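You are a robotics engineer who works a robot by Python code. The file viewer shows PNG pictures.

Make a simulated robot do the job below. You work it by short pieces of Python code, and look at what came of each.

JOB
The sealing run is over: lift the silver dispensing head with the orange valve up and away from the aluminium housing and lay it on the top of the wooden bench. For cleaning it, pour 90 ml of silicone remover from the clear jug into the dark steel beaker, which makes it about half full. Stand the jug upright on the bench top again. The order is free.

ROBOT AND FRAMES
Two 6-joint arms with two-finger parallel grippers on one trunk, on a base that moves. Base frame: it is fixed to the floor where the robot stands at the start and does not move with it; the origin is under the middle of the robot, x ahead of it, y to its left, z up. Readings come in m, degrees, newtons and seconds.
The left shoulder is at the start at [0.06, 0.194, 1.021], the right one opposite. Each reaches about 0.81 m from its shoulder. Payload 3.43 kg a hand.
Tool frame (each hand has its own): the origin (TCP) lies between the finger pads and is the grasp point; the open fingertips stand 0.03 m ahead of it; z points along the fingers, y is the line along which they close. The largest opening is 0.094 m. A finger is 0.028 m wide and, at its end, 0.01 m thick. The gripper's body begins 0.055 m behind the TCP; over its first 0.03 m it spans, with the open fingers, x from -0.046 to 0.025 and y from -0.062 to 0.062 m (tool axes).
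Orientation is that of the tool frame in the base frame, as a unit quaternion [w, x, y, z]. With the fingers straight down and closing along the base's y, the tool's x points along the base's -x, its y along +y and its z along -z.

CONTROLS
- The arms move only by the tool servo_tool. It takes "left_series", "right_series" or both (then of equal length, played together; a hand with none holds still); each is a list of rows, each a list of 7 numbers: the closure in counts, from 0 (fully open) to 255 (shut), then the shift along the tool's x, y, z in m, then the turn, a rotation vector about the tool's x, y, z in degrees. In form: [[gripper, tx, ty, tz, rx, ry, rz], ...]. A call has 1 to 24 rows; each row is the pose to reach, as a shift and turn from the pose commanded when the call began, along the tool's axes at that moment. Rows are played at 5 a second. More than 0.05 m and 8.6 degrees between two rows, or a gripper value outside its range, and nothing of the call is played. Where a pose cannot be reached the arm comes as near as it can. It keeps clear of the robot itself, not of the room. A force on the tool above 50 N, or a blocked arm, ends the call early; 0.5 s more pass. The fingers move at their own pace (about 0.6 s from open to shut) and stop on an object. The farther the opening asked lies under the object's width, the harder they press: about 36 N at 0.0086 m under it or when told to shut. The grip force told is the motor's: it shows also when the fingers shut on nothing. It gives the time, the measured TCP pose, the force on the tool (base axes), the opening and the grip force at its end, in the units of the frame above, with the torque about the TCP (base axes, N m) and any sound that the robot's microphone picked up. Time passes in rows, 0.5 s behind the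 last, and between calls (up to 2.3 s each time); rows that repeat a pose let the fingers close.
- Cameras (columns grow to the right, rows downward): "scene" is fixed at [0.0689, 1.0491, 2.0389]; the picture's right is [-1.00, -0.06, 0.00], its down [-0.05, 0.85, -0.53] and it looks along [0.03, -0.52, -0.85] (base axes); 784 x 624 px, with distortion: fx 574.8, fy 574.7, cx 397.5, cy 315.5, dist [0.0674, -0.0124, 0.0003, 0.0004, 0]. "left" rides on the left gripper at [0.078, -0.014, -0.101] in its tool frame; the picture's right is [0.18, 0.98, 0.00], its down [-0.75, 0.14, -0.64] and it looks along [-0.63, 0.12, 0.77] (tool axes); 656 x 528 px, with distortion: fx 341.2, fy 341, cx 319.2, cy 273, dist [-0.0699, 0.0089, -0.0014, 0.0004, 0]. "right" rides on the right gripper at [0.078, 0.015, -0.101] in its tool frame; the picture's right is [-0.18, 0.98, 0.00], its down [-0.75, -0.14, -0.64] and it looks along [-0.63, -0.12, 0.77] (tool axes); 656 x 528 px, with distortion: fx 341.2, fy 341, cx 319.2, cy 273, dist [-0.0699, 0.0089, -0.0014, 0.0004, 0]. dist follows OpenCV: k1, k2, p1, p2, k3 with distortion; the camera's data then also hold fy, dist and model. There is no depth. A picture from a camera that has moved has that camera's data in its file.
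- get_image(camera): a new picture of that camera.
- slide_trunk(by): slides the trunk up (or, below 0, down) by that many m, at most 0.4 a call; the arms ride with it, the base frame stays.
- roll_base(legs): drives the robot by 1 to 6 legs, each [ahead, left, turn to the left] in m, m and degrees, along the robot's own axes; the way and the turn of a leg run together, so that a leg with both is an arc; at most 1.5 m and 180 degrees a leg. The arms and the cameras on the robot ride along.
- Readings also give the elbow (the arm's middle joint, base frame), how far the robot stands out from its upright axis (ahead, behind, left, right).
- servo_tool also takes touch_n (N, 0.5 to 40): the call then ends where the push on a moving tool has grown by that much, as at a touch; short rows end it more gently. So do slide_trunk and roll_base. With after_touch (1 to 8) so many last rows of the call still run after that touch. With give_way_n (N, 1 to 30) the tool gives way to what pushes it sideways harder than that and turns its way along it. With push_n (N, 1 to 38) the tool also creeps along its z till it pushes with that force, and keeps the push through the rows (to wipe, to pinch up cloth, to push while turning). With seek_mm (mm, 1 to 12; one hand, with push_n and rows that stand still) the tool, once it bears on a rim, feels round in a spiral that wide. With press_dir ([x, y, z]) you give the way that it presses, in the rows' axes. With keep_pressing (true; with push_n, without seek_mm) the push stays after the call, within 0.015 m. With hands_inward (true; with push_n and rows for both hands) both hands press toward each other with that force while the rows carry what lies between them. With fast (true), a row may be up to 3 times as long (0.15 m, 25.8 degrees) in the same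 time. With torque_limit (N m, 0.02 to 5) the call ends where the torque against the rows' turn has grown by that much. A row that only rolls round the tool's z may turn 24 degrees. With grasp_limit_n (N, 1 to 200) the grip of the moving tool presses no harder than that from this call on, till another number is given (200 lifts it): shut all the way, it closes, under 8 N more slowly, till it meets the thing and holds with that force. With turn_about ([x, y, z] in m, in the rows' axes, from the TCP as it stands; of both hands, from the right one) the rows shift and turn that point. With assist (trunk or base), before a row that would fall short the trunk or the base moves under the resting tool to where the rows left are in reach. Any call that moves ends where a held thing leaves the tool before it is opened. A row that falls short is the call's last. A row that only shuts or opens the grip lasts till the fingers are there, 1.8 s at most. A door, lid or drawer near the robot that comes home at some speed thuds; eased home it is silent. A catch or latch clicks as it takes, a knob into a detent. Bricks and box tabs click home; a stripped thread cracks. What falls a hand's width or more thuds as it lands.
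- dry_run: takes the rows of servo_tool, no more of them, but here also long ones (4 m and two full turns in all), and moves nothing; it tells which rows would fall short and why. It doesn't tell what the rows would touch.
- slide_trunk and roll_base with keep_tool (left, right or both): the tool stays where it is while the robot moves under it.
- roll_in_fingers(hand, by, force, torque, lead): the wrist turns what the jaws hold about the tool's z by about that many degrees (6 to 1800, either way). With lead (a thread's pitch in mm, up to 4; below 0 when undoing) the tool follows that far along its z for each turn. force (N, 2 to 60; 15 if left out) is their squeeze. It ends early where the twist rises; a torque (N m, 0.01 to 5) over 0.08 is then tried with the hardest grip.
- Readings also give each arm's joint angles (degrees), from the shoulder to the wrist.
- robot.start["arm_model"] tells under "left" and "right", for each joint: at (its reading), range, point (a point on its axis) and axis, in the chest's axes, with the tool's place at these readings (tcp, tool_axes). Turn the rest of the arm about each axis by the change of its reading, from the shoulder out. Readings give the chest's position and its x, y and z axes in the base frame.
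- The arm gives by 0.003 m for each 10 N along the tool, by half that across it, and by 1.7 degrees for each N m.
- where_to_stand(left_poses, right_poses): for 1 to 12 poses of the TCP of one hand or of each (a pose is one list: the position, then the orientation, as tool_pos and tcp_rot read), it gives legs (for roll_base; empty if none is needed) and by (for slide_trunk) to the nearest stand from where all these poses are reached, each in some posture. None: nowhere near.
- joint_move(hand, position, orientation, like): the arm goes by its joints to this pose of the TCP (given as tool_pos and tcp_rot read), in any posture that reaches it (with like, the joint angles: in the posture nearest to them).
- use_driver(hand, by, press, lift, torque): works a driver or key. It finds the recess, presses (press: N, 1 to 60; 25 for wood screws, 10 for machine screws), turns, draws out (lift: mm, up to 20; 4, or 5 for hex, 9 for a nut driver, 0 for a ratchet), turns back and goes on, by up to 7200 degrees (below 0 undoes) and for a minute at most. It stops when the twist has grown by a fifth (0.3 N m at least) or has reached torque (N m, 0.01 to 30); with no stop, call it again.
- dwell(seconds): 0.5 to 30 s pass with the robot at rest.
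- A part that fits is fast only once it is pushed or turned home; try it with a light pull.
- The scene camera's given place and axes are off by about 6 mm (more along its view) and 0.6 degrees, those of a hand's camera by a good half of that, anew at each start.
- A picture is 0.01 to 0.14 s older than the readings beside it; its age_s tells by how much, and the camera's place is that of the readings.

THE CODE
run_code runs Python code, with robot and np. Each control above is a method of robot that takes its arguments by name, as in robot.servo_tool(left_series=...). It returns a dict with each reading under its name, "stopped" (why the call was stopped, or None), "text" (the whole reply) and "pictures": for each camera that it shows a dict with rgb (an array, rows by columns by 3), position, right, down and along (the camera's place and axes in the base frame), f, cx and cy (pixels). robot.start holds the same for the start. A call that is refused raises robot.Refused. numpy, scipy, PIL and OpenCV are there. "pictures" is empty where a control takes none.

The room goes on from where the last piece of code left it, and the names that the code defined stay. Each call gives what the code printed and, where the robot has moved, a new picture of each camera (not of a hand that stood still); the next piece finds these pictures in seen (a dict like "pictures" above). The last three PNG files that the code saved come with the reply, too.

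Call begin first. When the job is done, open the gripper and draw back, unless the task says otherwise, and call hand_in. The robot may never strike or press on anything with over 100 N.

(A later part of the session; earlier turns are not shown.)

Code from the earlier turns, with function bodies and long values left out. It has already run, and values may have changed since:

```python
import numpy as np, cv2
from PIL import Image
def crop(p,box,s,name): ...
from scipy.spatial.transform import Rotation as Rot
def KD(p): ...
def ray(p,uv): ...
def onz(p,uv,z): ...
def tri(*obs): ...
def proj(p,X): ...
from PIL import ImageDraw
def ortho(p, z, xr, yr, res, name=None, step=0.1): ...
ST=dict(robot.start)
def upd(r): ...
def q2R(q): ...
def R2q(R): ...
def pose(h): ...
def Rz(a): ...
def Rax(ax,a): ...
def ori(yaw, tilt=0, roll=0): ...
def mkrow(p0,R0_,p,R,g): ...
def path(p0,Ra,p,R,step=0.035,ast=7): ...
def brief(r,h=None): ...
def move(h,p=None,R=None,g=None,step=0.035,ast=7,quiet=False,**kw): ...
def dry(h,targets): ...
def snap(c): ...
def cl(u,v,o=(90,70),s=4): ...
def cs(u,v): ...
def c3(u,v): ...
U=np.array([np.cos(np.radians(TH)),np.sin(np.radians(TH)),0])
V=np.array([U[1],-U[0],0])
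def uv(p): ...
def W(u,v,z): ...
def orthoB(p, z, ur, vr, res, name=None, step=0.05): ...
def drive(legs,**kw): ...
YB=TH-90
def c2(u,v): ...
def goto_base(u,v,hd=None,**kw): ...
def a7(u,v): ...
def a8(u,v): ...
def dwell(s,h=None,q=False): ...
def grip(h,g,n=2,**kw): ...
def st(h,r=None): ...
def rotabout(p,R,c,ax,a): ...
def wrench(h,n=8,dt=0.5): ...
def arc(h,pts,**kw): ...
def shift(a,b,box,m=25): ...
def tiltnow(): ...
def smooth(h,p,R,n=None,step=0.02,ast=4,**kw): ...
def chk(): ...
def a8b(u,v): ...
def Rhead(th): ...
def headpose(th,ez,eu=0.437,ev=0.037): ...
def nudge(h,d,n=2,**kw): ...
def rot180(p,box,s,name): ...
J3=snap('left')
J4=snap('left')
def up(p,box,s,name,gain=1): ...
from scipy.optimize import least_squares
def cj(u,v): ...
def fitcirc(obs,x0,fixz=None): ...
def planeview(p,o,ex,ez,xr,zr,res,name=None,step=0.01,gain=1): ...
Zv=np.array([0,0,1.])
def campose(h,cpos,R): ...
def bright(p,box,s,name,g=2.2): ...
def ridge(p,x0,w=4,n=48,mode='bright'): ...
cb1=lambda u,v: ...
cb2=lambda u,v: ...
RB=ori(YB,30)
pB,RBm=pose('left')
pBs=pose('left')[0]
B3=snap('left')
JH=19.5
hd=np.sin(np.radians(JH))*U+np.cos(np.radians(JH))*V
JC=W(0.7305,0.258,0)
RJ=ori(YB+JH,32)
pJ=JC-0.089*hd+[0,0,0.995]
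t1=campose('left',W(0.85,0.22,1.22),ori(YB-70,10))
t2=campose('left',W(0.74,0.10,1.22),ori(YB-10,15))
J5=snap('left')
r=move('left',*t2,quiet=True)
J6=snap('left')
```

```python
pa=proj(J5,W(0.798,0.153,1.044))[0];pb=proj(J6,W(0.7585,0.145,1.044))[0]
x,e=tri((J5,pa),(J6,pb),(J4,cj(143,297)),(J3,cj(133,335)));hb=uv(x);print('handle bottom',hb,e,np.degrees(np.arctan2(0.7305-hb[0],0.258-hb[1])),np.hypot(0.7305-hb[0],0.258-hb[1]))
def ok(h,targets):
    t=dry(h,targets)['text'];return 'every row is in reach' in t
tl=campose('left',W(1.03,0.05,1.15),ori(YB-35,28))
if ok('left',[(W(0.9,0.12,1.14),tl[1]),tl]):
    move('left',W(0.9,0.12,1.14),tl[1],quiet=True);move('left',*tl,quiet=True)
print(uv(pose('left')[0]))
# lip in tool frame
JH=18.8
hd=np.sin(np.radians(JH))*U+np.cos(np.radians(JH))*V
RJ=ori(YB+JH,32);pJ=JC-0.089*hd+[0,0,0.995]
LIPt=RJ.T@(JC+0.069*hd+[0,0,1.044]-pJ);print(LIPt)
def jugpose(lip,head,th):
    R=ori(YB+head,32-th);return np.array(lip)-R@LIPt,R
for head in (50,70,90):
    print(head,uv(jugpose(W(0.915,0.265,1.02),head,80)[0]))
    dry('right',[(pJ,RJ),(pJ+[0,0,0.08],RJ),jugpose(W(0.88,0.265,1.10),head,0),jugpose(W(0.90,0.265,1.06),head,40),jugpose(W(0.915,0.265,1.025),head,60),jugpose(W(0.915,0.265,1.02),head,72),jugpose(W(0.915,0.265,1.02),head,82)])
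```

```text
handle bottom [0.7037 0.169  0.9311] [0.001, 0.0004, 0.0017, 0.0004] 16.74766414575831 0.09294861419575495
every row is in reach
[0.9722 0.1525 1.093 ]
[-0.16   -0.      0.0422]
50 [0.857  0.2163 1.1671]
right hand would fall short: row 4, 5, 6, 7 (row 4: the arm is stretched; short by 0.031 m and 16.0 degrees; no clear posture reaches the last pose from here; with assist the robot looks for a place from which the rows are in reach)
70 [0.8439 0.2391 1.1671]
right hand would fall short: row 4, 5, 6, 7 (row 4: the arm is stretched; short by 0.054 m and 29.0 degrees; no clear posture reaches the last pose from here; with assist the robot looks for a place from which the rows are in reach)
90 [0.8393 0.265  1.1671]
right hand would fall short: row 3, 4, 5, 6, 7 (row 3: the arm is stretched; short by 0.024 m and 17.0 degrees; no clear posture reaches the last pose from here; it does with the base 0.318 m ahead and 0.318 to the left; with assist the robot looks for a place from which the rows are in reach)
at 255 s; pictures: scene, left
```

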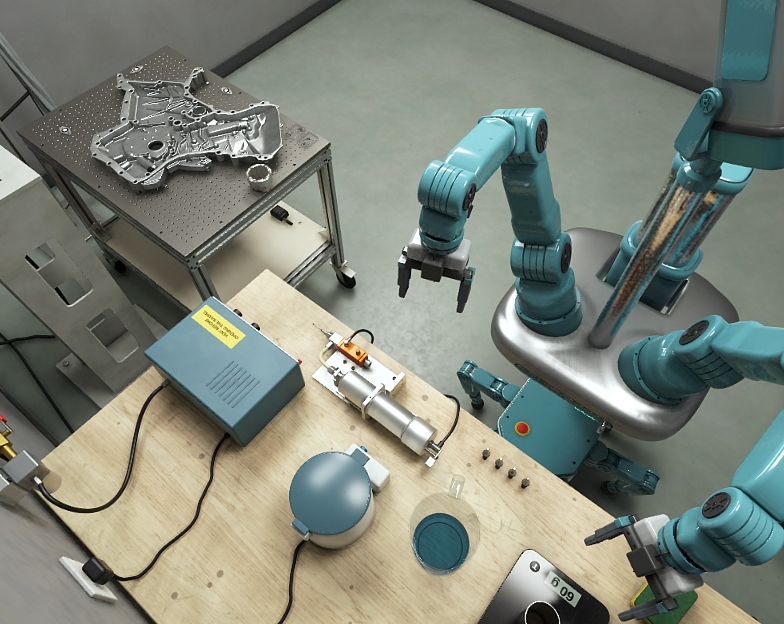

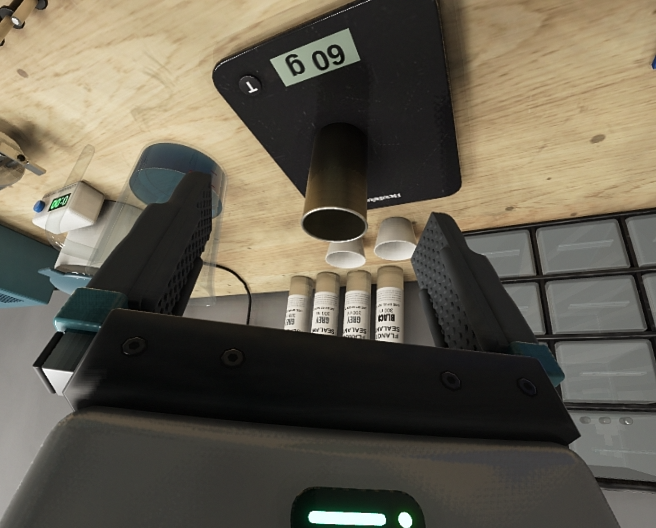

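```python
AM=robot.start['arm_model']
def fk(h,q,full=False):
    m=AM[h];R=np.eye(3);t=np.zeros(3);pts=[]
    for i in range(7):
        P_=np.array(m['point'][i]);pts.append(R@P_+t)
        ax=np.array(m['axis'][i])
        if not ax.any(): continue
        Ri=Rot.from_rotvec(ax/np.linalg.norm(ax)*np.radians(q[i]-m['at'][i])).as_matrix()
        t=t+R@(P_-Ri@P_);R=R@Ri
    p=R@np.array(m['tcp'])+t;Rt=R@np.array(m['tool_axes']).T
    return (p,Rt,pts) if full else (p,Rt)
IDX=[0,1,3,4,5,6]
def ik(h,p,R,chest,head,q0):
    Rc=Rz(head);pl=Rc.T@(p-chest);Rl=Rc.T@R;rg=np.array(AM[h]['range'])[IDX]
    def res(x):
        q=np.zeros(7);q[IDX]=x;a,b=fk(h,q);return np.r_[(a-pl)*10,Rot.from_matrix(Rl.T@b).as_rotvec()]
    x0=np.clip(np.array(q0)[IDX],rg[:,0]+1,rg[:,1]-1)
    s=least_squares(res,x0,bounds=(rg[:,0],rg[:,1]),xtol=1e-6,ftol=1e-6,max_nfev=40);q=np.zeros(7);q[IDX]=s.x
    return q,np.linalg.norm(s.fun)
print(ik('right',*pose('right'),np.array(ST['chest position']),54.3,[0,20,0,60,0,80,0]),ST['right_joint angles'])
def plan(phi,head,ub,vb,zc,hb=YB,verbose=False):
    R=ori(YB+JH,phi);pj=JC-0.089*hd+[0,0,0.995];lt=R.T@(JC+0.069*hd+[0,0,1.044]-pj)
    jp=lambda lip,hh,th:(np.array(lip)-ori(YB+hh,phi-th)@lt,ori(YB+hh,phi-th))
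    T=[(pj-0.08*R[:,2],R),(pj,R),(pj+[0,0,0.08],R),jp(W(0.88,0.265,1.10),head,0),jp(W(0.90,0.265,1.06),head,35),jp(W(0.915,0.265,1.025),head,60),jp(W(0.915,0.265,1.02),head,72),jp(W(0.915,0.265,1.02),head,82)]
    q=[0,20,0,60,0,60,0];out=[]
    for p,R_ in T:
        q,e=ik('right',p,R_,W(ub,vb,zc),hb,q);out.append(np.r_[q[IDX],e])
    out=np.array(out)
    if verbose: print(np.round(out,2))
    return out
for phi in (35,50):
  for head in (30,70,110):
    for ub in (0.9,1.0):
        o=plan(phi,head,ub,-0.35,1.15);print(phi,head,ub,'err',o[:,6].max().round(3),'min elbow',o[:,2].min().round(0),'J5',o[:,4].min().round(0),o[:,4].max().round(0),'last',o[-1,:6].round(0))
```

```text
(array([-12.9155,   0.6667,   0.    ,  79.5619, -18.0996,  93.967 , -11.6655]), np.float64(1.3726558761623883e-13)) [-13.0, 0.8, 0.0, 79.5, -18.2, 94.0, -11.3]
35 30 0.9 err 0.55 min elbow 26.0 J5 -5.0 115.0 last [-28.  67.  26. -26. 115.  -8.]
35 30 1.0 err 0.427 min elbow 36.0 J5 6.0 115.0 last [-20.  60.  36. -33. 115. -16.]
35 70 0.9 err 1.304 min elbow 11.0 J5 -115.0 6.0 last [ -10.   70.   11. -164. -115.  143.]
35 70 1.0 err 0.149 min elbow 23.0 J5 6.0 115.0 last [-23.  71.  23. -60. 115. -62.]
35 110 0.9 err 1.418 min elbow 2.0 J5 -99.0 6.0 last [  -8.   73.    2. -164.  -99.   73.]
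35 110 1.0 err 0.338 min elbow 13.0 J5 6.0 92.0 last [-23.  60.  45. -65.  90. -80.]
50 30 0.9 err 0.319 min elbow 22.0 J5 -28.0 115.0 last [-27.  68.  22. -23. 115.  -7.]
50 30 1.0 err 0.433 min elbow 38.0 J5 -111.0 24.0 last [ -19.   57.   38.  154. -111. -172.]
50 70 0.9 err 1.078 min elbow 6.0 J5 -115.0 -15.0 last [ -10.   72.    6. -164. -115.  136.]
50 70 1.0 err 0.067 min elbow 16.0 J5 16.0 115.0 last [-20.  70.  16. -48. 115. -62.]
50 110 0.9 err 1.165 min elbow 2.0 J5 -100.0 -15.0 last [  -8.   73.    2. -164. -100.   77.]
50 110 1.0 err 0.442 min elbow 13.0 J5 16.0 96.0 last [-21.  61.  35. -51.  92. -90.]
at 255 s; pictures: none, as the robot has not moved
```

```python
g=np.arange(-0.075,0.075,0.001)+0.0005;zz=np.arange(0,0.141,0.001)+0.0005
X_,Y_,Z_=np.meshgrid(g,g,zz,indexing='ij')
rr=0.0474+(0.0572-0.0474)*Z_/0.141
ang=np.abs(np.arctan2(Y_,X_));beak=0.011*np.clip((Z_-0.111)/0.03,0,1)**1.5*np.exp(-(ang/0.35)**2)
ins=np.hypot(X_,Y_)<rr+beak
xs_,zs_=X_[ins],Z_[ins]
def vol(th,head=0):
    t=np.radians(th);hh=zs_*np.cos(t)-xs_*np.sin(t)
    # crest: highest point of the floor line along the spout side
    zl=np.linspace(0,0.141,142);xl=0.0474+0.0098*zl/0.141+0.011*np.clip((zl-0.111)/0.03,0,1)**1.5
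    return (hh<(zl*np.cos(t)-xl*np.sin(t))[-1]+head).sum()*1e-3,(hh<(zl*np.cos(t)-xl*np.sin(t))[60:].max()+head).sum()*1e-3
print([(z,round((zs_<z-0.9035).sum()*1e-3)) for z in (0.9206,0.9355,0.9383,0.9519,0.967,0.9944,1.021)])
for th in range(54,84,2): print(th,np.round(vol(th)))
def pourplan(phi,head,ub,vb,zc,hb,verbose=False):
    R=ori(YB+JH,phi);pj=JC-0.089*hd+[0,0,0.995];lt=R.T@(JC+0.069*hd+[0,0,1.044]-pj)
    jp=lambda lip,hh,th:(np.array(lip)-ori(YB+hh,phi-th)@lt,ori(YB+hh,phi-th))
    T=[jp(W(0.89,0.265,1.09),head,0),jp(W(0.90,0.265,1.06),head,30),jp(W(0.915,0.265,1.025),head,55),jp(W(0.915,0.265,1.02),head,68),jp(W(0.915,0.265,1.02),head,80)]
    q=[-20,30,0,70,0,60,0];out=[]
    for p,R_ in T:
        q,e=ik('right',p,R_,W(ub,vb,zc),YB+hb,q);out.append(np.r_[q[IDX],e])
    out=np.array(out)
    if verbose: print(np.round(out,2))
    return out
for hb in (30,55):
  for head in (70,95,120):
    for ub in (0.85,0.95,1.05):
        o=pourplan(33,head,ub,-0.37,1.15,hb);print(hb,head,ub,'err',o[:,6].max().round(3),'elbow',o[:,2].min().round(0),o[:,2].max().round(0),'J5',o[:,4].min().round(0),o[:,4].max().round(0),'last',o[-1,:6].round(0))
```

```text
[(0.9206, 123), (0.9355, 237), (0.9383, 260), (0.9519, 363), (0.967, 487), (0.9944, 732), (1.021, 976)]
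54 [388. 388.]
56 [342. 342.]
58 [298. 298.]
60 [256. 257.]
62 [217. 220.]
64 [180. 188.]
66 [146. 158.]
68 [115. 132.]
70 [ 86. 109.]
72 [61. 88.]
74 [40. 69.]
76 [22. 52.]
78 [ 9. 38.]
80 [ 2. 25.]
82 [ 0. 15.]
30 70 0.85 err 0.132 elbow 47.0 109.0 J5 37.0 115.0 last [ -5.  52.  47. -49. 115. -40.]
30 70 0.95 err 0.0 elbow 56.0 101.0 J5 49.0 114.0 last [  5.  44.  56. -52. 114. -44.]
30 70 1.05 err 0.0 elbow 67.0 87.0 J5 62.0 105.0 last [ 15.  35.  67. -56. 105. -49.]
30 95 0.85 err 0.0 elbow 49.0 74.0 J5 66.0 108.0 last [ -6.  52.  49. -60. 108. -59.]
30 95 0.95 err 0.0 elbow 64.0 75.0 J5 71.0 97.0 last [  3.  38.  69. -62.  97. -58.]
30 95 1.05 err 0.0 elbow 39.0 78.0 J5 73.0 94.0 last [ 13.  30.  78. -65.  88. -62.]
30 120 0.85 err 0.102 elbow 13.0 64.0 J5 79.0 102.0 last [ -7.  44.  64. -66.  89. -70.]
30 120 0.95 err 0.182 elbow 13.0 80.0 J5 72.0 102.0 last [  2.  32.  80. -69.  79. -70.]
30 120 1.05 err 0.328 elbow 13.0 88.0 J5 65.0 99.0 last [ 14.  24.  88. -73.  70. -74.]
55 70 0.85 err 0.0 elbow 71.0 114.0 J5 47.0 111.0 last [ 25.  30.  71. -46. 111. -36.]
55 70 0.95 err 0.0 elbow 81.0 102.0 J5 56.0 101.0 last [ 36.  21.  81. -50. 101. -42.]
55 70 1.05 err 0.0 elbow 82.0 91.0 J5 62.0 92.0 last [ 49.  16.  84. -54.  92. -51.]
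55 95 0.85 err 0.0 elbow 80.0 88.0 J5 63.0 97.0 last [ 23.  25.  80. -58.  97. -50.]
55 95 0.95 err 0.0 elbow 67.0 91.0 J5 66.0 87.0 last [ 34.  16.  90. -61.  87. -55.]
55 95 1.05 err 0.0 elbow 33.0 94.0 J5 62.0 102.0 last [ 48.  11.  94. -64.  76. -64.]
55 120 0.85 err 0.0 elbow 34.0 90.0 J5 67.0 100.0 last [ 22.  20.  90. -67.  80. -63.]
55 120 0.95 err 0.484 elbow 2.0 99.0 J5 62.0 115.0 last [ 34.  11.  99. -71.  69. -68.]
55 120 1.05 err 0.768 elbow 2.0 13.0 J5 103.0 115.0 last [  52.   54.    2.  -50.  115. -126.]
at 255 s; pictures: none, as the robot has not moved
```

```python
for ub,vb,hb,zc in [(0.88,-0.40,30,1.10),(0.88,-0.38,35,1.08),(0.85,-0.40,35,1.12)]:
    print('stand',ub,vb,hb,zc)
    R=ori(YB+JH,33);pj=JC-0.089*hd+[0,0,0.995];lt=R.T@(JC+0.069*hd+[0,0,1.044]-pj)
    jp=lambda lip,hh,th:(np.array(lip)-ori(YB+hh,33-th)@lt,ori(YB+hh,33-th))
    T=[(pj-0.1*R[:,2],R),(pj,R),(pj+[0,0,0.06],R),jp(W(0.88,0.265,1.10),80,0),jp(W(0.90,0.265,1.06),80,30),jp(W(0.915,0.265,1.025),80,55),jp(W(0.915,0.265,1.02),80,70)]
    q=[20,10,0,90,0,60,0]
    for p,R_ in T:
        q,e=ik('right',p,R_,W(ub,vb,zc),YB+hb,q);pts=fk('right',q,True)[2];print(q[IDX].round(0),round(e,3),'elbow',uv(W(ub,vb,zc)+Rz(YB+hb)@pts[3]).round(2),'wrist',uv(W(ub,vb,zc)+Rz(YB+hb)@pts[5]).round(2))
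    for t in (tl,campose('left',W(1.10,0.14,1.12),ori(YB-62,32))):
        q,e=ik('left',*t,W(ub,vb,zc),YB+hb,[-20,30,0,70,0,60,-30]);print('L',q[IDX].round(0),round(e,3))
```

```text
stand 0.88 -0.4 30 1.1
[ 39. -11. 130.   6.  20. -39.] 0.0 elbow [ 0.65 -0.22  1.41] wrist [0.65 0.02 1.25]
[ 38.   8. 126.  19.   5. -52.] 0.0 elbow [ 0.64 -0.12  1.38] wrist [0.67 0.07 1.17]
[ 35.   0. 122.  -2.  16. -29.] 0.0 elbow [ 0.64 -0.16  1.39] wrist [0.67 0.07 1.23]
[  39.   24.   81.   20.   63. -100.] 0.0 elbow [ 0.64 -0.05  1.32] wrist [0.61 0.22 1.22]
[ 22.  25.  72. -16.  75. -69.] 0.0 elbow [ 0.69 -0.04  1.34] wrist [0.73 0.24 1.3 ]
[  8.  37.  56. -38.  97. -56.] 0.0 elbow [ 0.76 -0.01  1.31] wrist [0.86 0.26 1.32]
[  1.  51.  33. -52. 115. -61.] 0.005 elbow [0.82 0.02 1.26] wrist [0.94 0.27 1.32]
L [-39.  54.  62.  -4.  52. -26.] 0.0
L [-31.  80.  13.  11.  78. -62.] 0.075
stand 0.88 -0.38 35 1.08
[ 49. -19. 132.  15.  26. -49.] 0.0 elbow [ 0.68 -0.23  1.39] wrist [0.65 0.02 1.25]
[ 46.  -1. 131.  34.   9. -68.] 0.0 elbow [ 0.66 -0.13  1.37] wrist [0.67 0.07 1.17]
[ 43.  -8. 126.   8.  20. -39.] 0.0 elbow [ 0.67 -0.17  1.38] wrist [0.67 0.07 1.23]
[  47.   16.   88.   22.   64. -103.] 0.0 elbow [ 0.65 -0.04  1.33] wrist [0.61 0.22 1.22]
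[ 28.  16.  80. -15.  74. -70.] 0.0 elbow [ 0.69 -0.04  1.34] wrist [0.73 0.24 1.3 ]
[ 12.  27.  66. -38.  96. -55.] 0.0 elbow [ 0.75 -0.01  1.32] wrist [0.86 0.26 1.32]
[  5.  38.  51. -50. 112. -55.] 0.0 elbow [0.81 0.02 1.29] wrist [0.94 0.27 1.32]
L [-44.  54.  60.  -2.  55. -27.] 0.0
L [-36.  79.  13.  12.  79. -62.] 0.086
stand 0.85 -0.4 35 1.12
[ 43. -12. 135.   9.  15. -40.] 0.0 elbow [ 0.64 -0.21  1.43] wrist [0.65 0.02 1.25]
[ 42.   8. 130. -49.  -2.  18.] 0.0 elbow [ 0.63 -0.1   1.39] wrist [0.67 0.07 1.17]
[ 39.  -0. 127.  -3.  10. -26.] 0.0 elbow [ 0.63 -0.14  1.41] wrist [0.67 0.07 1.23]
[  44.   22.   88.   22.   58. -103.] 0.0 elbow [ 0.63 -0.04  1.35] wrist [0.61 0.22 1.22]
[ 26.  22.  79. -16.  70. -67.] 0.0 elbow [ 0.67 -0.04  1.36] wrist [0.73 0.24 1.3 ]
[ 11.  34.  62. -37.  93. -52.] 0.0 elbow [ 0.74 -0.    1.33] wrist [0.86 0.26 1.32]
[  5.  48.  43. -49. 112. -55.] 0.0 elbow [0.8  0.02 1.29] wrist [0.94 0.27 1.32]
L [-39.  59.  58.  -1.  52. -32.] 0.0
L [-32.  83.  13.  12.  74. -66.] 0.138
at 255 s; pictures: none, as the robot has not moved
```

```python
r=move('left',W(0.95,0.0,1.22),ori(YB-30,20),quiet=True)
r=goto_base(0.89,-0.385,YB+35)
JH=18.0
hd=np.sin(np.radians(JH))*U+np.cos(np.radians(JH))*V
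RJ=ori(YB+JH,33);pJ=JC-0.090*hd+[0,0,0.995]
pre=pJ-0.11*RJ[:,2];print(uv(pre),uv(pose('right')[0]),uv(pose('left')[0]))
if ok('right',[(pre+[0,0,0.08],RJ),(pre,RJ),(pJ,RJ)]):
    r=move('right',pre+[0,0,0.08],RJ,quiet=True)
    r=move('right',pre,RJ,g=110,step=0.02)
    H1=snap('right')
```

```text
None [-0.4988, 0.4024, 90.1] [ 0.891  -0.3851] [0.457, 0.324, 0.364, 0.36] []
[0.6842 0.1154 1.0873] [0.9149 0.0838 1.2197] [ 1.2879 -0.1659  1.2244]
every row is in reach
right pos [-0.0367, 0.6898, 1.0861] q [0.228, -0.569, 0.772, 0.169] F [-0.3, 1.5, 0.1] T [0.04, -0.01, -0.02] open 0.0534 gf 0.1 J [49.6, -24.7, 0.0, 122.1, 9.7, 40.5, -42.9]
  t 268.6 stopped None | ["right joints allow a turn about the tool's z of: [210.0, -130.0]", 'robot x, y, heading: [-0.4988, 0.4024, 90.2]', 'chest position: [-0.4969, 0.4033, 1.0219]']
at 269 s; pictures: scene, right, left
```

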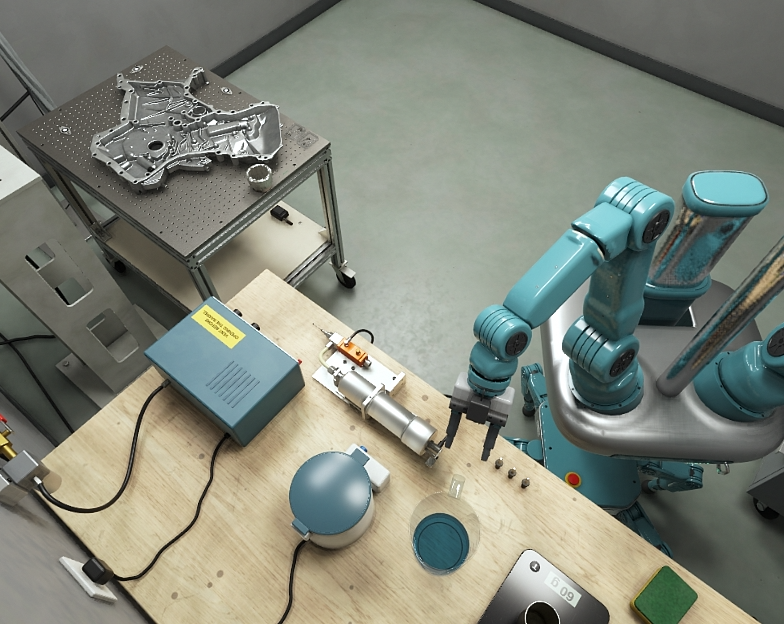

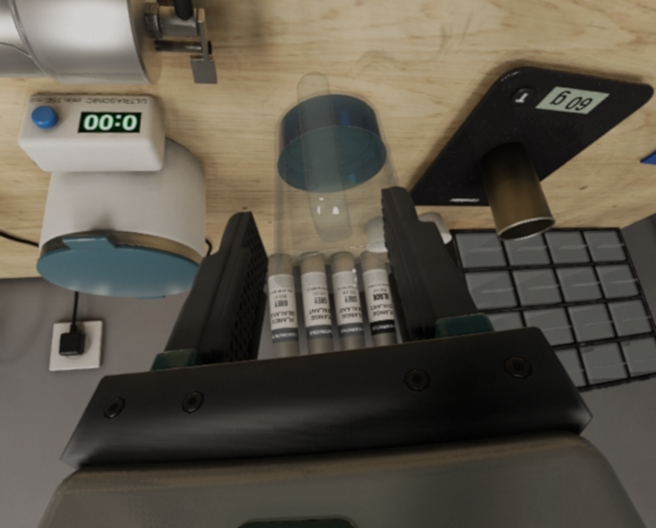

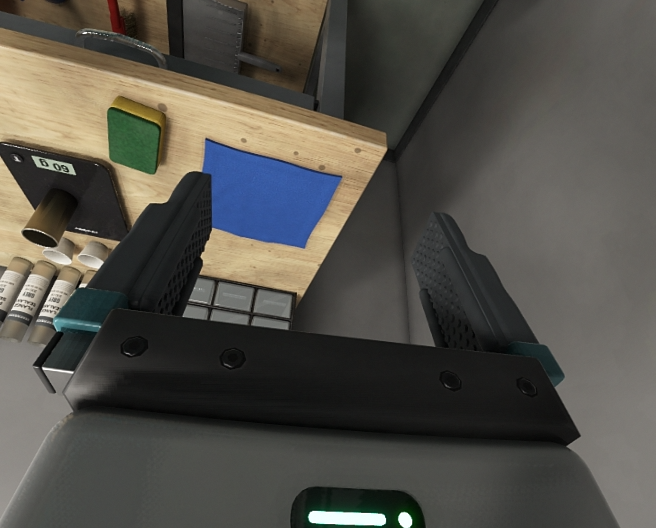

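```python
lat=np.cos(np.radians(JH))*U-np.sin(np.radians(JH))*V
def overlay(p,lines,box,s,name,g=1.0):
    a=p['rgb'][box[1]:box[3],box[0]:box[2]];a=(255*(a/255.)**(1/g)).astype('u1')
    im=Image.fromarray(a);im=im.resize((int(im.width*s),int(im.height*s)),Image.LANCZOS);d=ImageDraw.Draw(im)
    for L,col in lines:
        q=(proj(p,np.array(L))+0.5-np.array(box[:2]))*s
        for x,y in q: d.ellipse([x-1.5,y-1.5,x+1.5,y+1.5],fill=col)
    im.save(name)
def circ(c,r,n=48,R=np.eye(3)): return [np.array(c)+R@np.array([r*np.cos(t),r*np.sin(t),0]) for t in np.linspace(0,2*np.pi,n,endpoint=False)]
ln=[([JC-0.090*hd+s*0.0105*lat+[0,0,z] for z in np.linspace(0.935,1.03,15)],(255,0,0)) for s in(-1,1)]+[(circ(JC+[0,0,0.9383],0.0497),(255,255,0)),(circ(JC+[0,0,1.044],0.059),(0,255,0))]
overlay(H1,ln,(230,40,430,280),4,'a.png',1.2)
tv=campose('left',W(1.03,0.10,1.12),ori(YB-60,35))
print(uv(tv[0]))
if ok('left',[(W(1.05,0.05,1.17),tv[1]),tv]):
    move('left',W(1.05,0.05,1.17),tv[1],quiet=True);move('left',*tv,quiet=True)
    overlay(snap('left'),ln,(150,50,450,350),3.5,'b.png',1.2)
```

```text
[0.9315 0.173  1.082 ]
left hand would fall short: row 2 (row 2: the arm would meet the robot's body; short by 0.109 m and 0.0 degrees; no clear posture reaches the last pose from here; it does with the base 0.0 m ahead and -0.1 to the left; with assist the robot looks for a place from which the rows are in reach)
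at 269 s; pictures: scene, a.png
```

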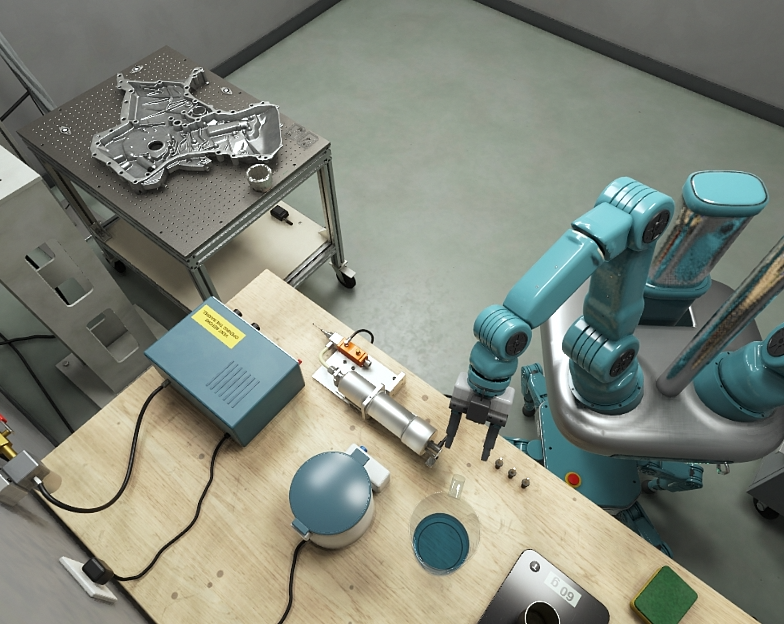

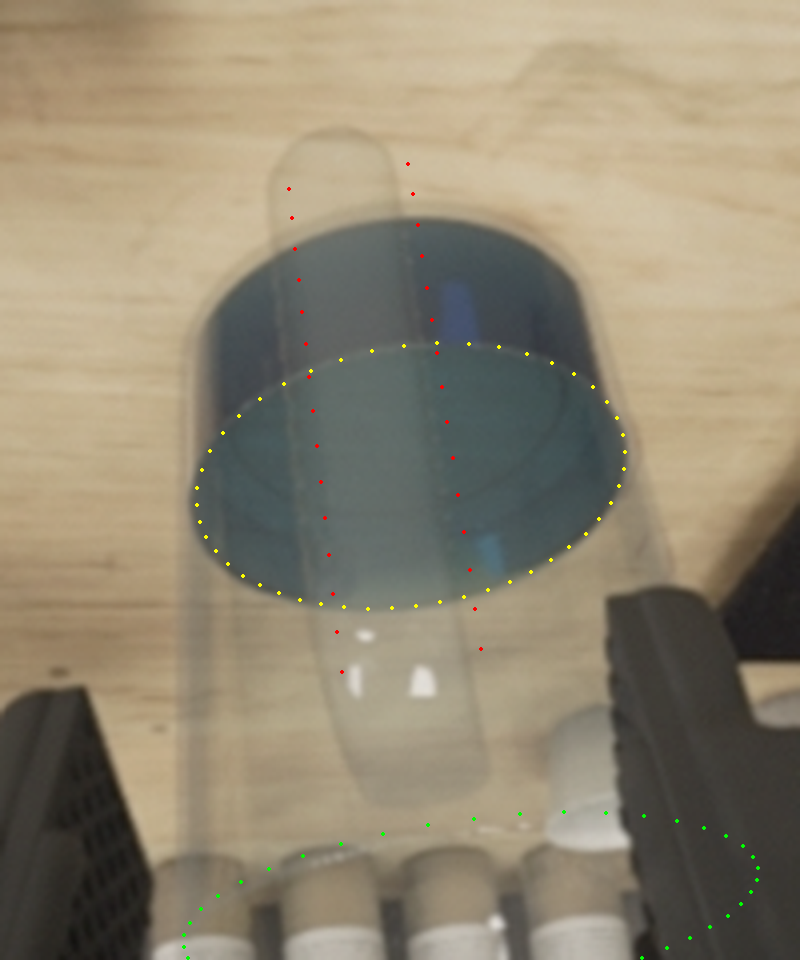

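```python
JH=19.5
hd=np.sin(np.radians(JH))*U+np.cos(np.radians(JH))*V;lat=np.cos(np.radians(JH))*U-np.sin(np.radians(JH))*V
RJ=ori(YB+JH,33);pJ=JC-0.090*hd+[0,0,0.987]
tv=campose('left',W(1.08,0.03,1.15),ori(YB-50,38))
if ok('left',[tv]): move('left',*tv,quiet=True)
r=move('right',pJ-0.085*RJ[:,2],RJ,g=133,step=0.01,quiet=True);st('right',r)
r=move('right',pJ,RJ,step=0.005,touch_n=2.5,quiet=True);st('right',r);print(uv(pJ),ST['right_joint angles'])
ln=[([JC-0.090*hd+s*0.0105*lat+[0,0,z] for z in np.linspace(0.935,1.03,15)],(255,0,0)) for s in(-1,1)]+[(circ(JC+[0,0,0.9383],0.0497),(255,255,0)),(circ(JC+[0,0,1.044],0.059),(0,255,0))]
overlay(snap('right'),ln,(180,60,480,380),3,'a.png',1.3)
crop(snap('left'),(150,100,450,350),4,'b.png')
```

```text
every row is in reach
uvz [0.6838 0.1273 1.0579] F [-1.1, 0.0, -0.9] T [0.01, -0.01, 0.01] open 0.0446 gf 0.0 None []
uvz [0.7008 0.1721 0.9869] F [0.4, 0.8, 0.2] T [0.0, -0.03, 0.0] open 0.0446 gf 0.0 None []
[0.7005 0.1732 0.987 ] [47.5, -7.1, 0.0, 126.1, 16.5, 19.6, -50.8]
at 277 s; pictures: scene, right, left, a.png, b.png
```

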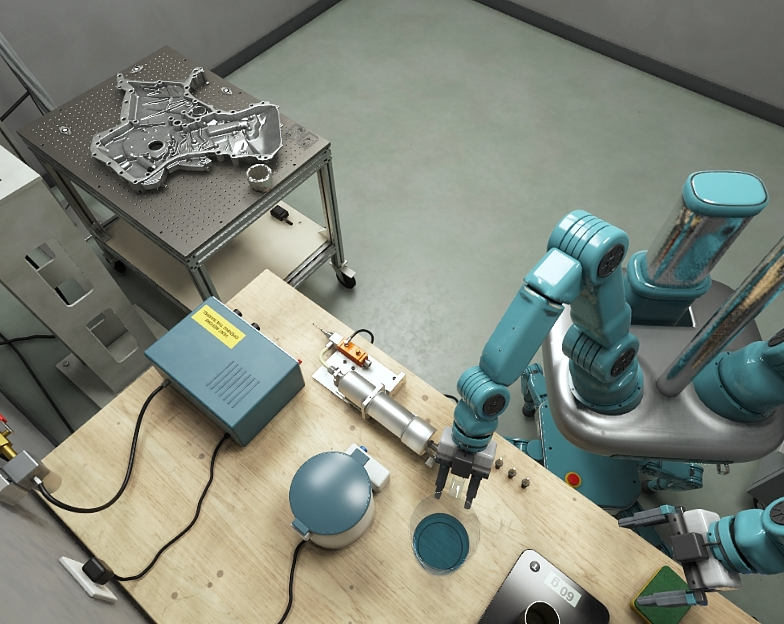

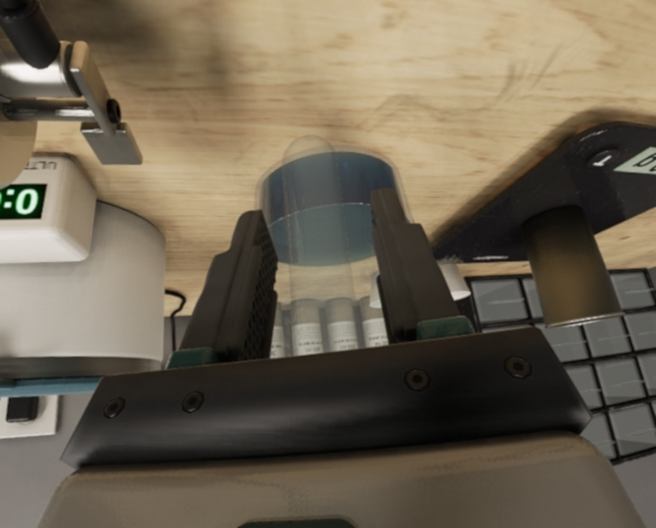

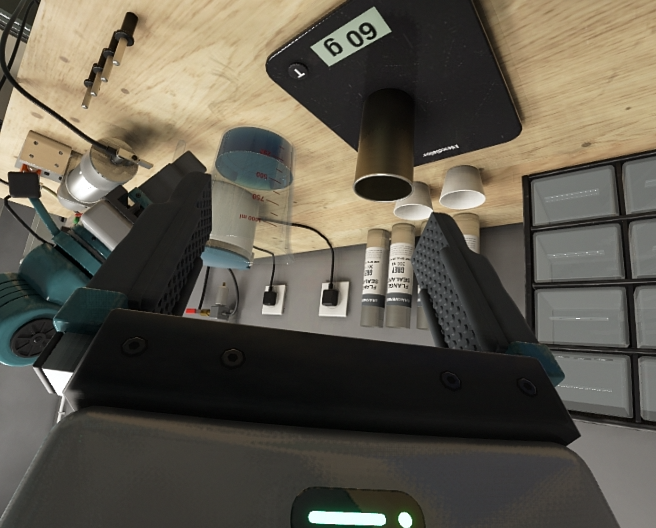

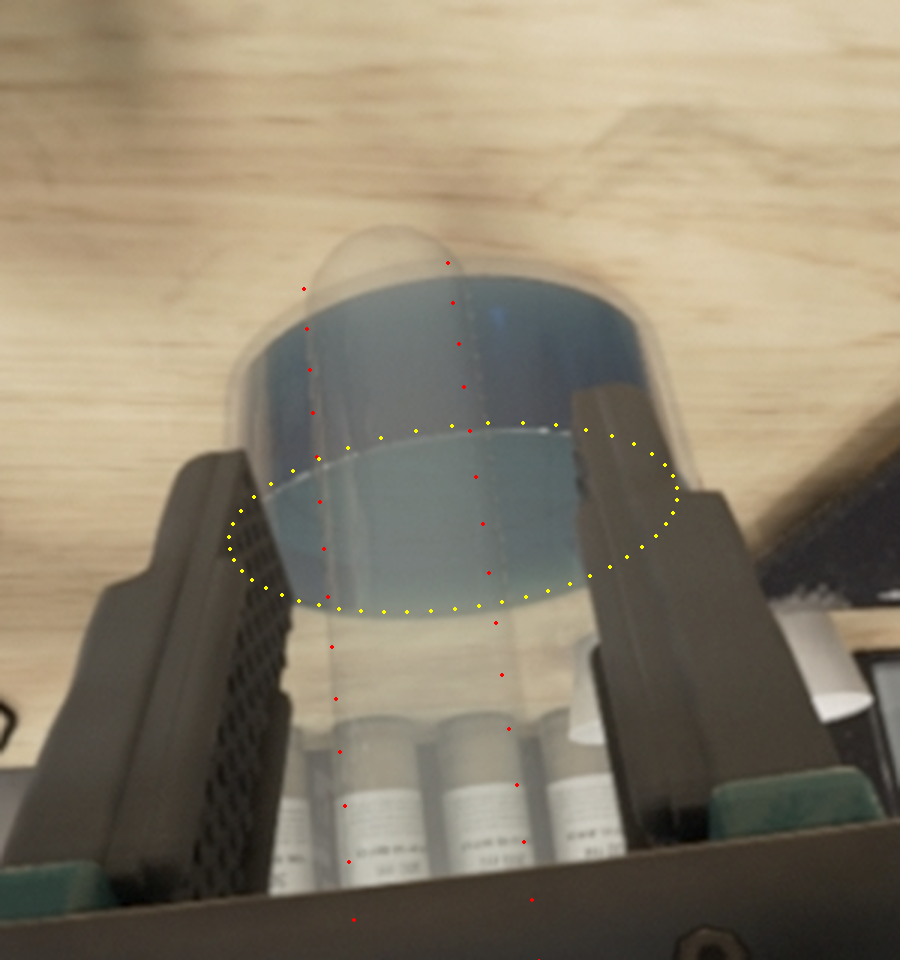

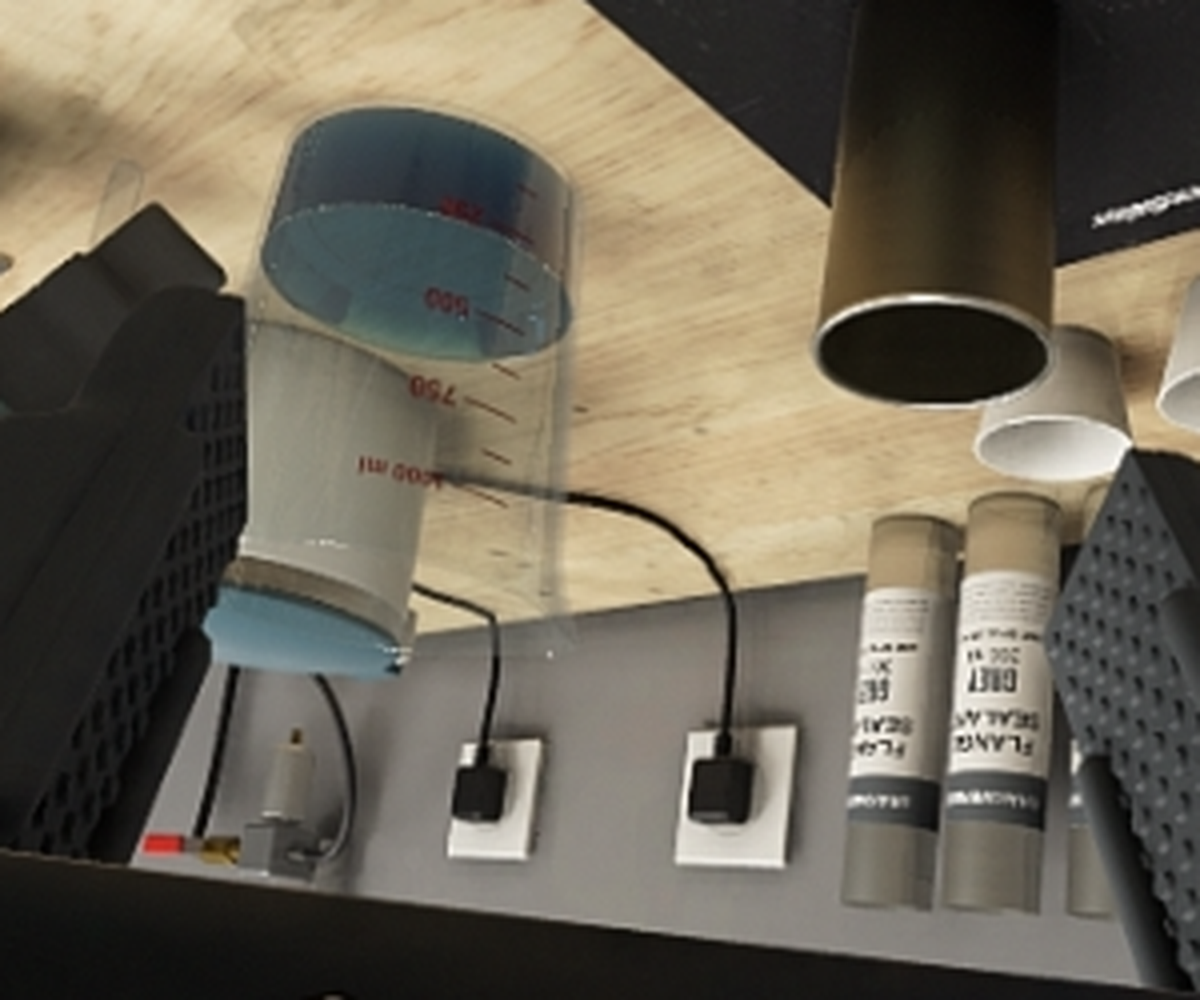

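```python
r=grip('right',235,5);wrench('right',2)
pJg,RJg=pose('right');H2=snap('right');K0=snap('left')
r=move('right',pJg+[0,0,0.015],RJg,step=0.002,quiet=True);wrench('right',4)
H3=snap('right');K1=snap('left')
print(shift(H2,H3,(275,140,385,185),15))
print('rot',np.degrees(Rot.from_matrix(RJg.T@pose('right')[1]).as_rotvec()))
a=np.hstack([K0['rgb'][110:300,180:330],K1['rgb'][110:300,180:330]]);Image.fromarray(a).resize((1200,760),Image.LANCZOS).save('a.png')
```

```text
right pos [-0.0213, 0.7464, 0.9872] q [0.227, -0.579, 0.765, 0.171] F [-0.8, -0.4, 0.7] T [0.02, 0.02, 0.01] open 0.0261 gf 36.4 J [47.5, -7.1, 0.0, 126.0, 16.5, 19.6, -50.8]
  t 278.7 stopped None | ["right joints allow a turn about the tool's z of: [220.0, -120.0]", 'robot x, y, heading: [-0.4988, 0.4024, 90.2]', 'chest position: [-0.4981, 0.4028, 1.0221]']
F uvz [-0.1447 -0.7741  0.17  ] T uvz [-0.0024  0.0139  0.    ] sd [0.0313 0.0268 0.01  ] open 0.0261 36.1 uvz [0.7008 0.1718 0.9872]
F uvz [ 0.0301 -0.0397 -4.195 ] T uvz [ 0.3445 -0.128   0.0025] sd [0.0103 0.0067 0.0109] open 0.0261 35.9 uvz [0.7016 0.173  1.0023]
[-0.09 -3.11  0.99]
rot [ 0.0467 -0.1136 -0.0859]
at 284 s; pictures: scene, right, a.png
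```

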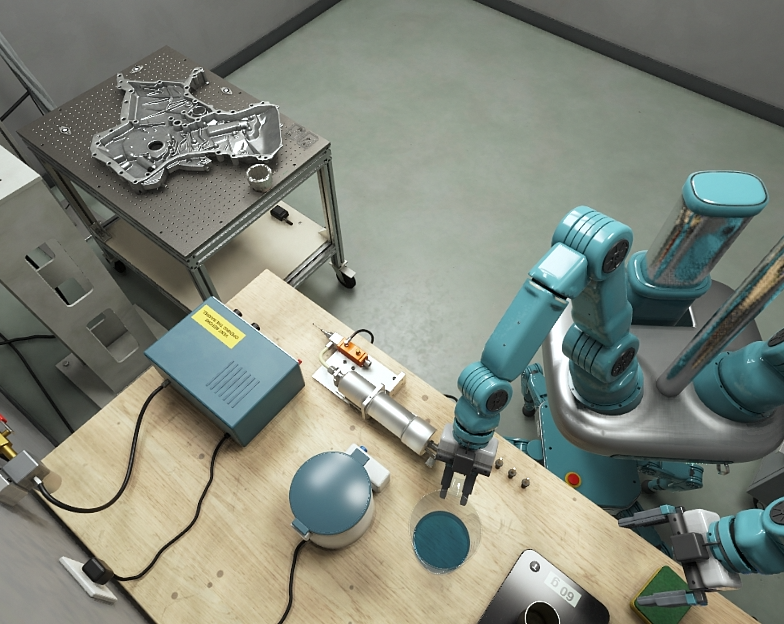

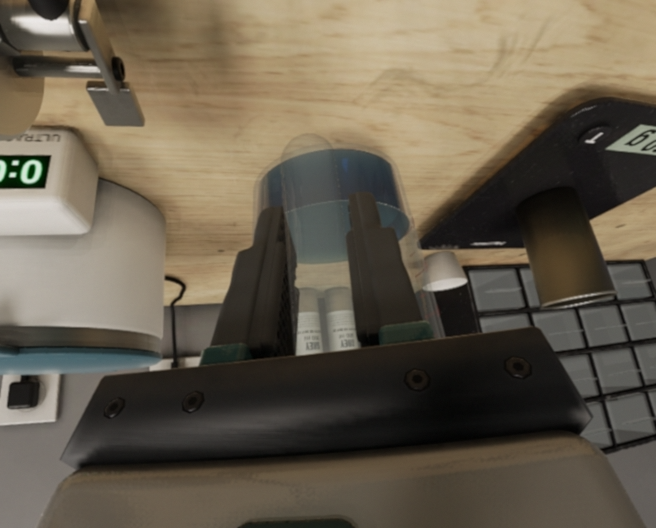

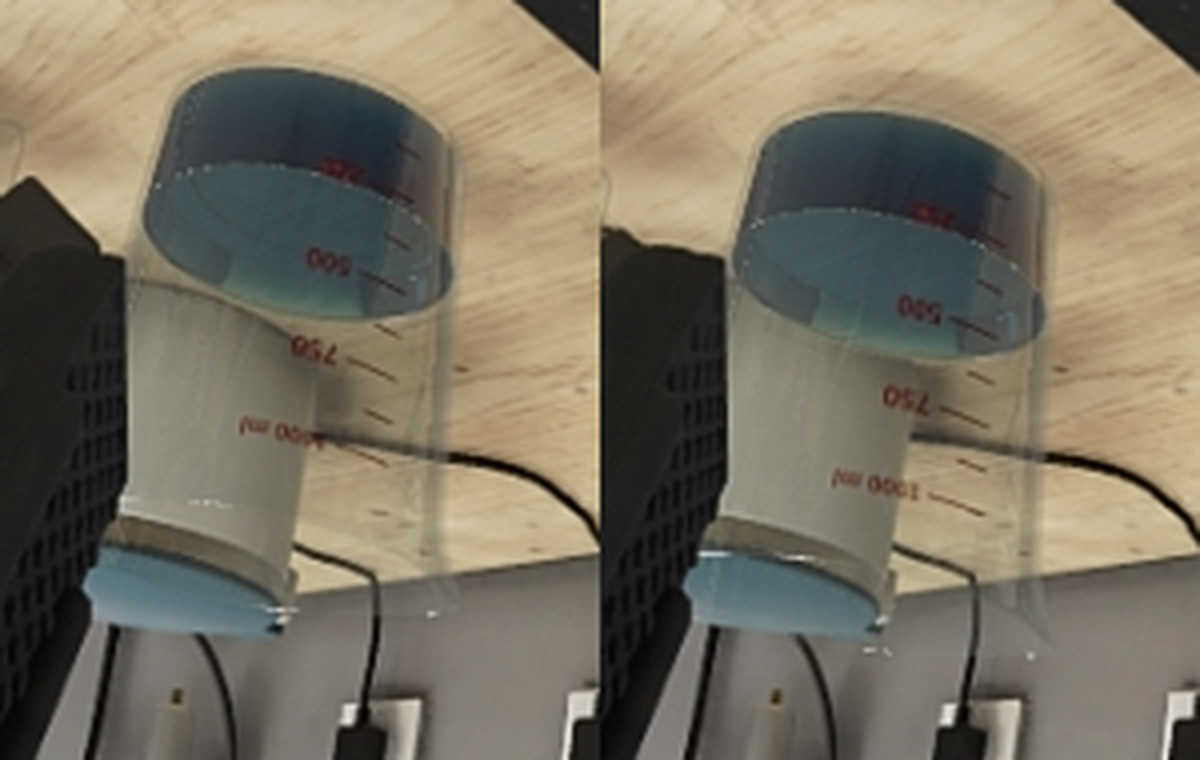

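```python
wrench('right',6);H4=snap('right');print('creep',shift(H3,H4,(275,140,385,185),15))
bk=np.array([0.925,0.263,1.0065,0.0257])
for it in range(2):
    bk=fitcirc([(p,ridge(p,bk,3.5 if it==0 else 2)) for p in (B3,J6,K0)],bk)
for p in (B3,J6,K0): fitcirc([(p,ridge(p,bk,2))],bk,fixz=bk[2])
r=upd(robot.slide_trunk(by=0.09));st('right',r);print(r['chest position'])
wrench('right',2);print('creep',shift(H3,snap('right'),(275,140,385,185),15))
```

```text
F uvz [ 0.017   0.0268 -4.1767] T uvz [ 0.347  -0.1359 -0.0067] sd [0.0154 0.0296 0.0137] open 0.0261 36.0 uvz [0.7016 0.173  1.0023]
creep [ 0.02 -0.18  1.  ]
circle [0.9232 0.2641 1.0061 0.0264] rms px 1.1498125233955598
circle [0.923  0.264  1.0064 0.0265] rms px 1.0533363697977571
circle [0.923  0.2631 1.0064 0.027 ] rms px 0.9492199022667376
circle [0.9232 0.2643 1.0064 0.0261] rms px 0.5481620644882873
circle [0.922  0.2646 1.0064 0.0272] rms px 0.7534066201664669
uvz [0.701  0.1722 1.0908] F [-0.1, 0.3, -5.3] T [-0.38, 0.13, 0.03] open 0.0261 gf 35.4 None []
[-0.497, 0.4039, 1.1121]
F uvz [-0.3813 -0.1831 -4.35  ] T uvz [ 0.3532 -0.1158  0.    ] sd [0.0041 0.0029 0.02  ] open 0.0261 36.0 uvz [0.7006 0.1726 1.0909]
creep [-0.55 -0.17  0.98]
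at 290 s; pictures: scene, right, left
```

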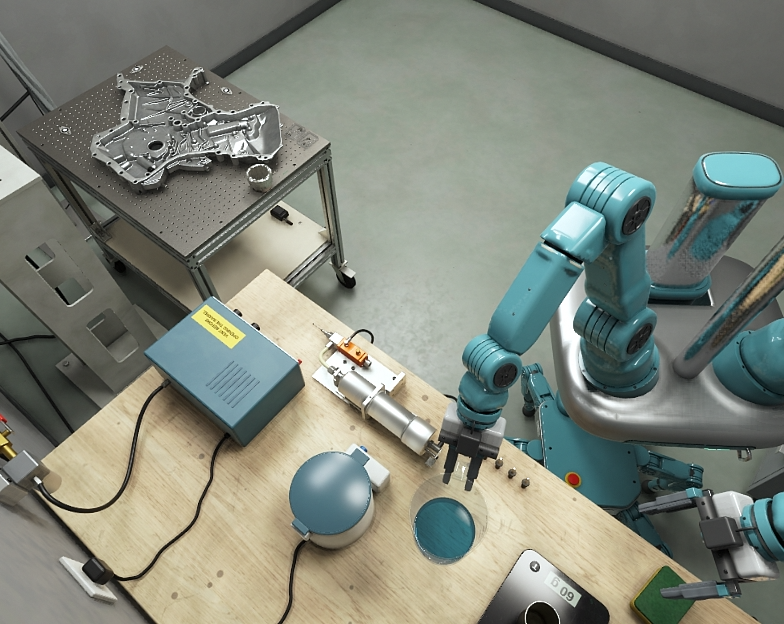

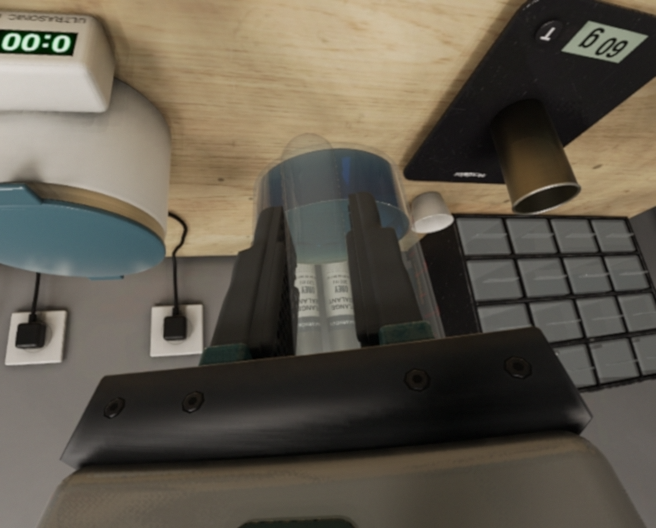

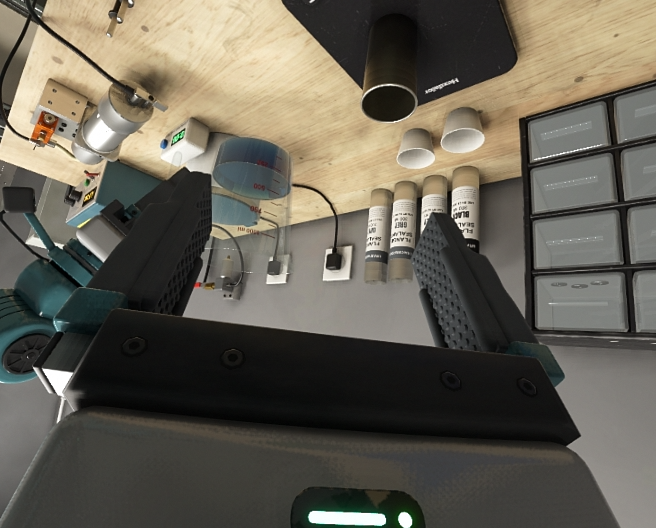

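```python
SAG=1.2
Rj0=np.array([hd,np.cross(Zv,hd),Zv]).T   # jug axes in world at grasp
Rsag=Rax(np.cross(Zv,hd),SAG)
RJt=RJg.T@Rsag@Rj0            # jug axes in tool
OJt=RJg.T@Rsag@(JC+[0,0,0.9]-pJg)  # jug origin (z=0.9) in tool
LIPj=np.array([0.0695,0,0.144])
LIPt=OJt+RJt@LIPj;print(LIPt)
def jugpose(lip,head,th):
    Rj=Rz(YB+head)@Rax([0,1,0],th);R=Rj@RJt.T;return np.array(lip)-R@LIPt,R
def jugnow():
    p,R=pose('right');Rj=R@RJt;return p+R@OJt,Rj
def jst():
    o,Rj=jugnow();lip=uv(o+Rj@LIPj);th=np.degrees(np.arcsin(-Rj[2,0]));roll=np.degrees(np.arcsin(Rj[2,1]));print('lip',lip,'tilt %.2f roll %.2f'%(th,roll),'J',ST['right_joint angles']);return lip,th
HEAD=80
BKs=W(0.923,0.264,0);pd=np.sin(np.radians(HEAD))*U+np.cos(np.radians(HEAD))*V
def lipat(back,z): return BKs-back*pd+[0,0,z]
T=[jugpose(lipat(0.06,1.14),HEAD,0),jugpose(lipat(0.035,1.09),HEAD,30),jugpose(lipat(0.01,1.035),HEAD,50),jugpose(lipat(0.006,1.02),HEAD,60),jugpose(lipat(0.006,1.02),HEAD,70)]
jst()
if ok('right',T):
    smooth('right',*T[0],n=24);jst()
    smooth('right',*T[1],n=20);jst()
    wrench('right',2)
for c,y,t in [((0.99,0.03,1.12),-25,30),((1.02,0.06,1.12),-35,30),((1.06,0.08,1.13),-45,32),((0.95,0.02,1.10),-15,35)]:
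    tv=campose('left',W(*c),ori(YB+y,t));print(c,uv(tv[0]));ok('left',[tv])
```

```text
[-0.1648 -0.0011  0.0434]
lip [0.754  0.3255 1.1441] tilt 1.27 roll -0.09 J [46.8, -8.7, 0.0, 124.7, 13.4, 22.1, -47.2]
every row is in reach
uvz [0.706  0.2251 1.0839] F [0.1, 0.0, -3.9] T [-0.25, -0.28, -0.02] open 0.0261 gf 36.0 None []
lip [0.8639 0.2542 1.1411] tilt -0.16 roll -0.04 J [52.4, 15.5, 0.0, 87.8, 23.9, 67.4, -108.5]
uvz [0.7234 0.2284 1.123 ] F [0.7, -0.3, -4.9] T [-0.17, -0.18, 0.0] open 0.0261 gf 36.1 None []
lip [0.8885 0.2582 1.0929] tilt 29.64 roll -0.19 J [33.4, 13.6, 0.0, 82.2, -12.8, 72.1, -75.9]
F uvz [ 0.12    0.1172 -4.125 ] T uvz [ 0.0606 -0.2515  0.025 ] sd [0.0146 0.0226 0.025 ] open 0.0261 35.8 uvz [0.7238 0.2284 1.1229]
(0.99, 0.03, 1.12) [0.9528 0.1429 1.0715]
left hand would fall short: row 1 (row 1: the arm would meet the robot's body; short by 0.142 m and 26.0 degrees; no clear posture reaches the last pose from here; it does with the base -0.071 m ahead and -0.071 to the left; it does with the tool turned by [-5.0, -28.0, -11.0] degrees about the base axes; with assist the robot looks for a place from which the rows are in reach)
(1.02, 0.06, 1.12) [0.9638 0.1647 1.0715]
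left hand would fall short: row 1 (row 1: the arm would meet the robot's body; short by 0.146 m and 17.0 degrees; no clear posture reaches the last pose from here; it does with the base 0.0 m ahead and -0.1 to the left; it does with the tool turned by [-10.0, -26.0, -11.0] degrees about the base axes; with assist the robot looks for a place from which the rows are in reach)
(1.06, 0.08, 1.13) [0.9853 0.1745 1.0857]
left hand would fall short: row 1 (row 1: the arm would meet the robot's body; short by 0.133 m and 7.0 degrees; no clear posture reaches the last pose from here; it does with the base 0.0 m ahead and -0.1 to the left; it does with the tool turned by [5.0, -30.0, 0.0] degrees about the base axes; with assist the robot looks for a place from which the rows are in reach)
(0.95, 0.02, 1.1) [0.932  0.1413 1.062 ]
left hand would fall short: row 1 (row 1: the arm would meet the robot's body; short by 0.158 m and 35.0 degrees; no clear posture reaches the last pose from here; it does with the base 0.0 m ahead and -0.1 to the left; with assist the robot looks for a place from which the rows are in reach)
at 301 s; pictures: scene, right
```

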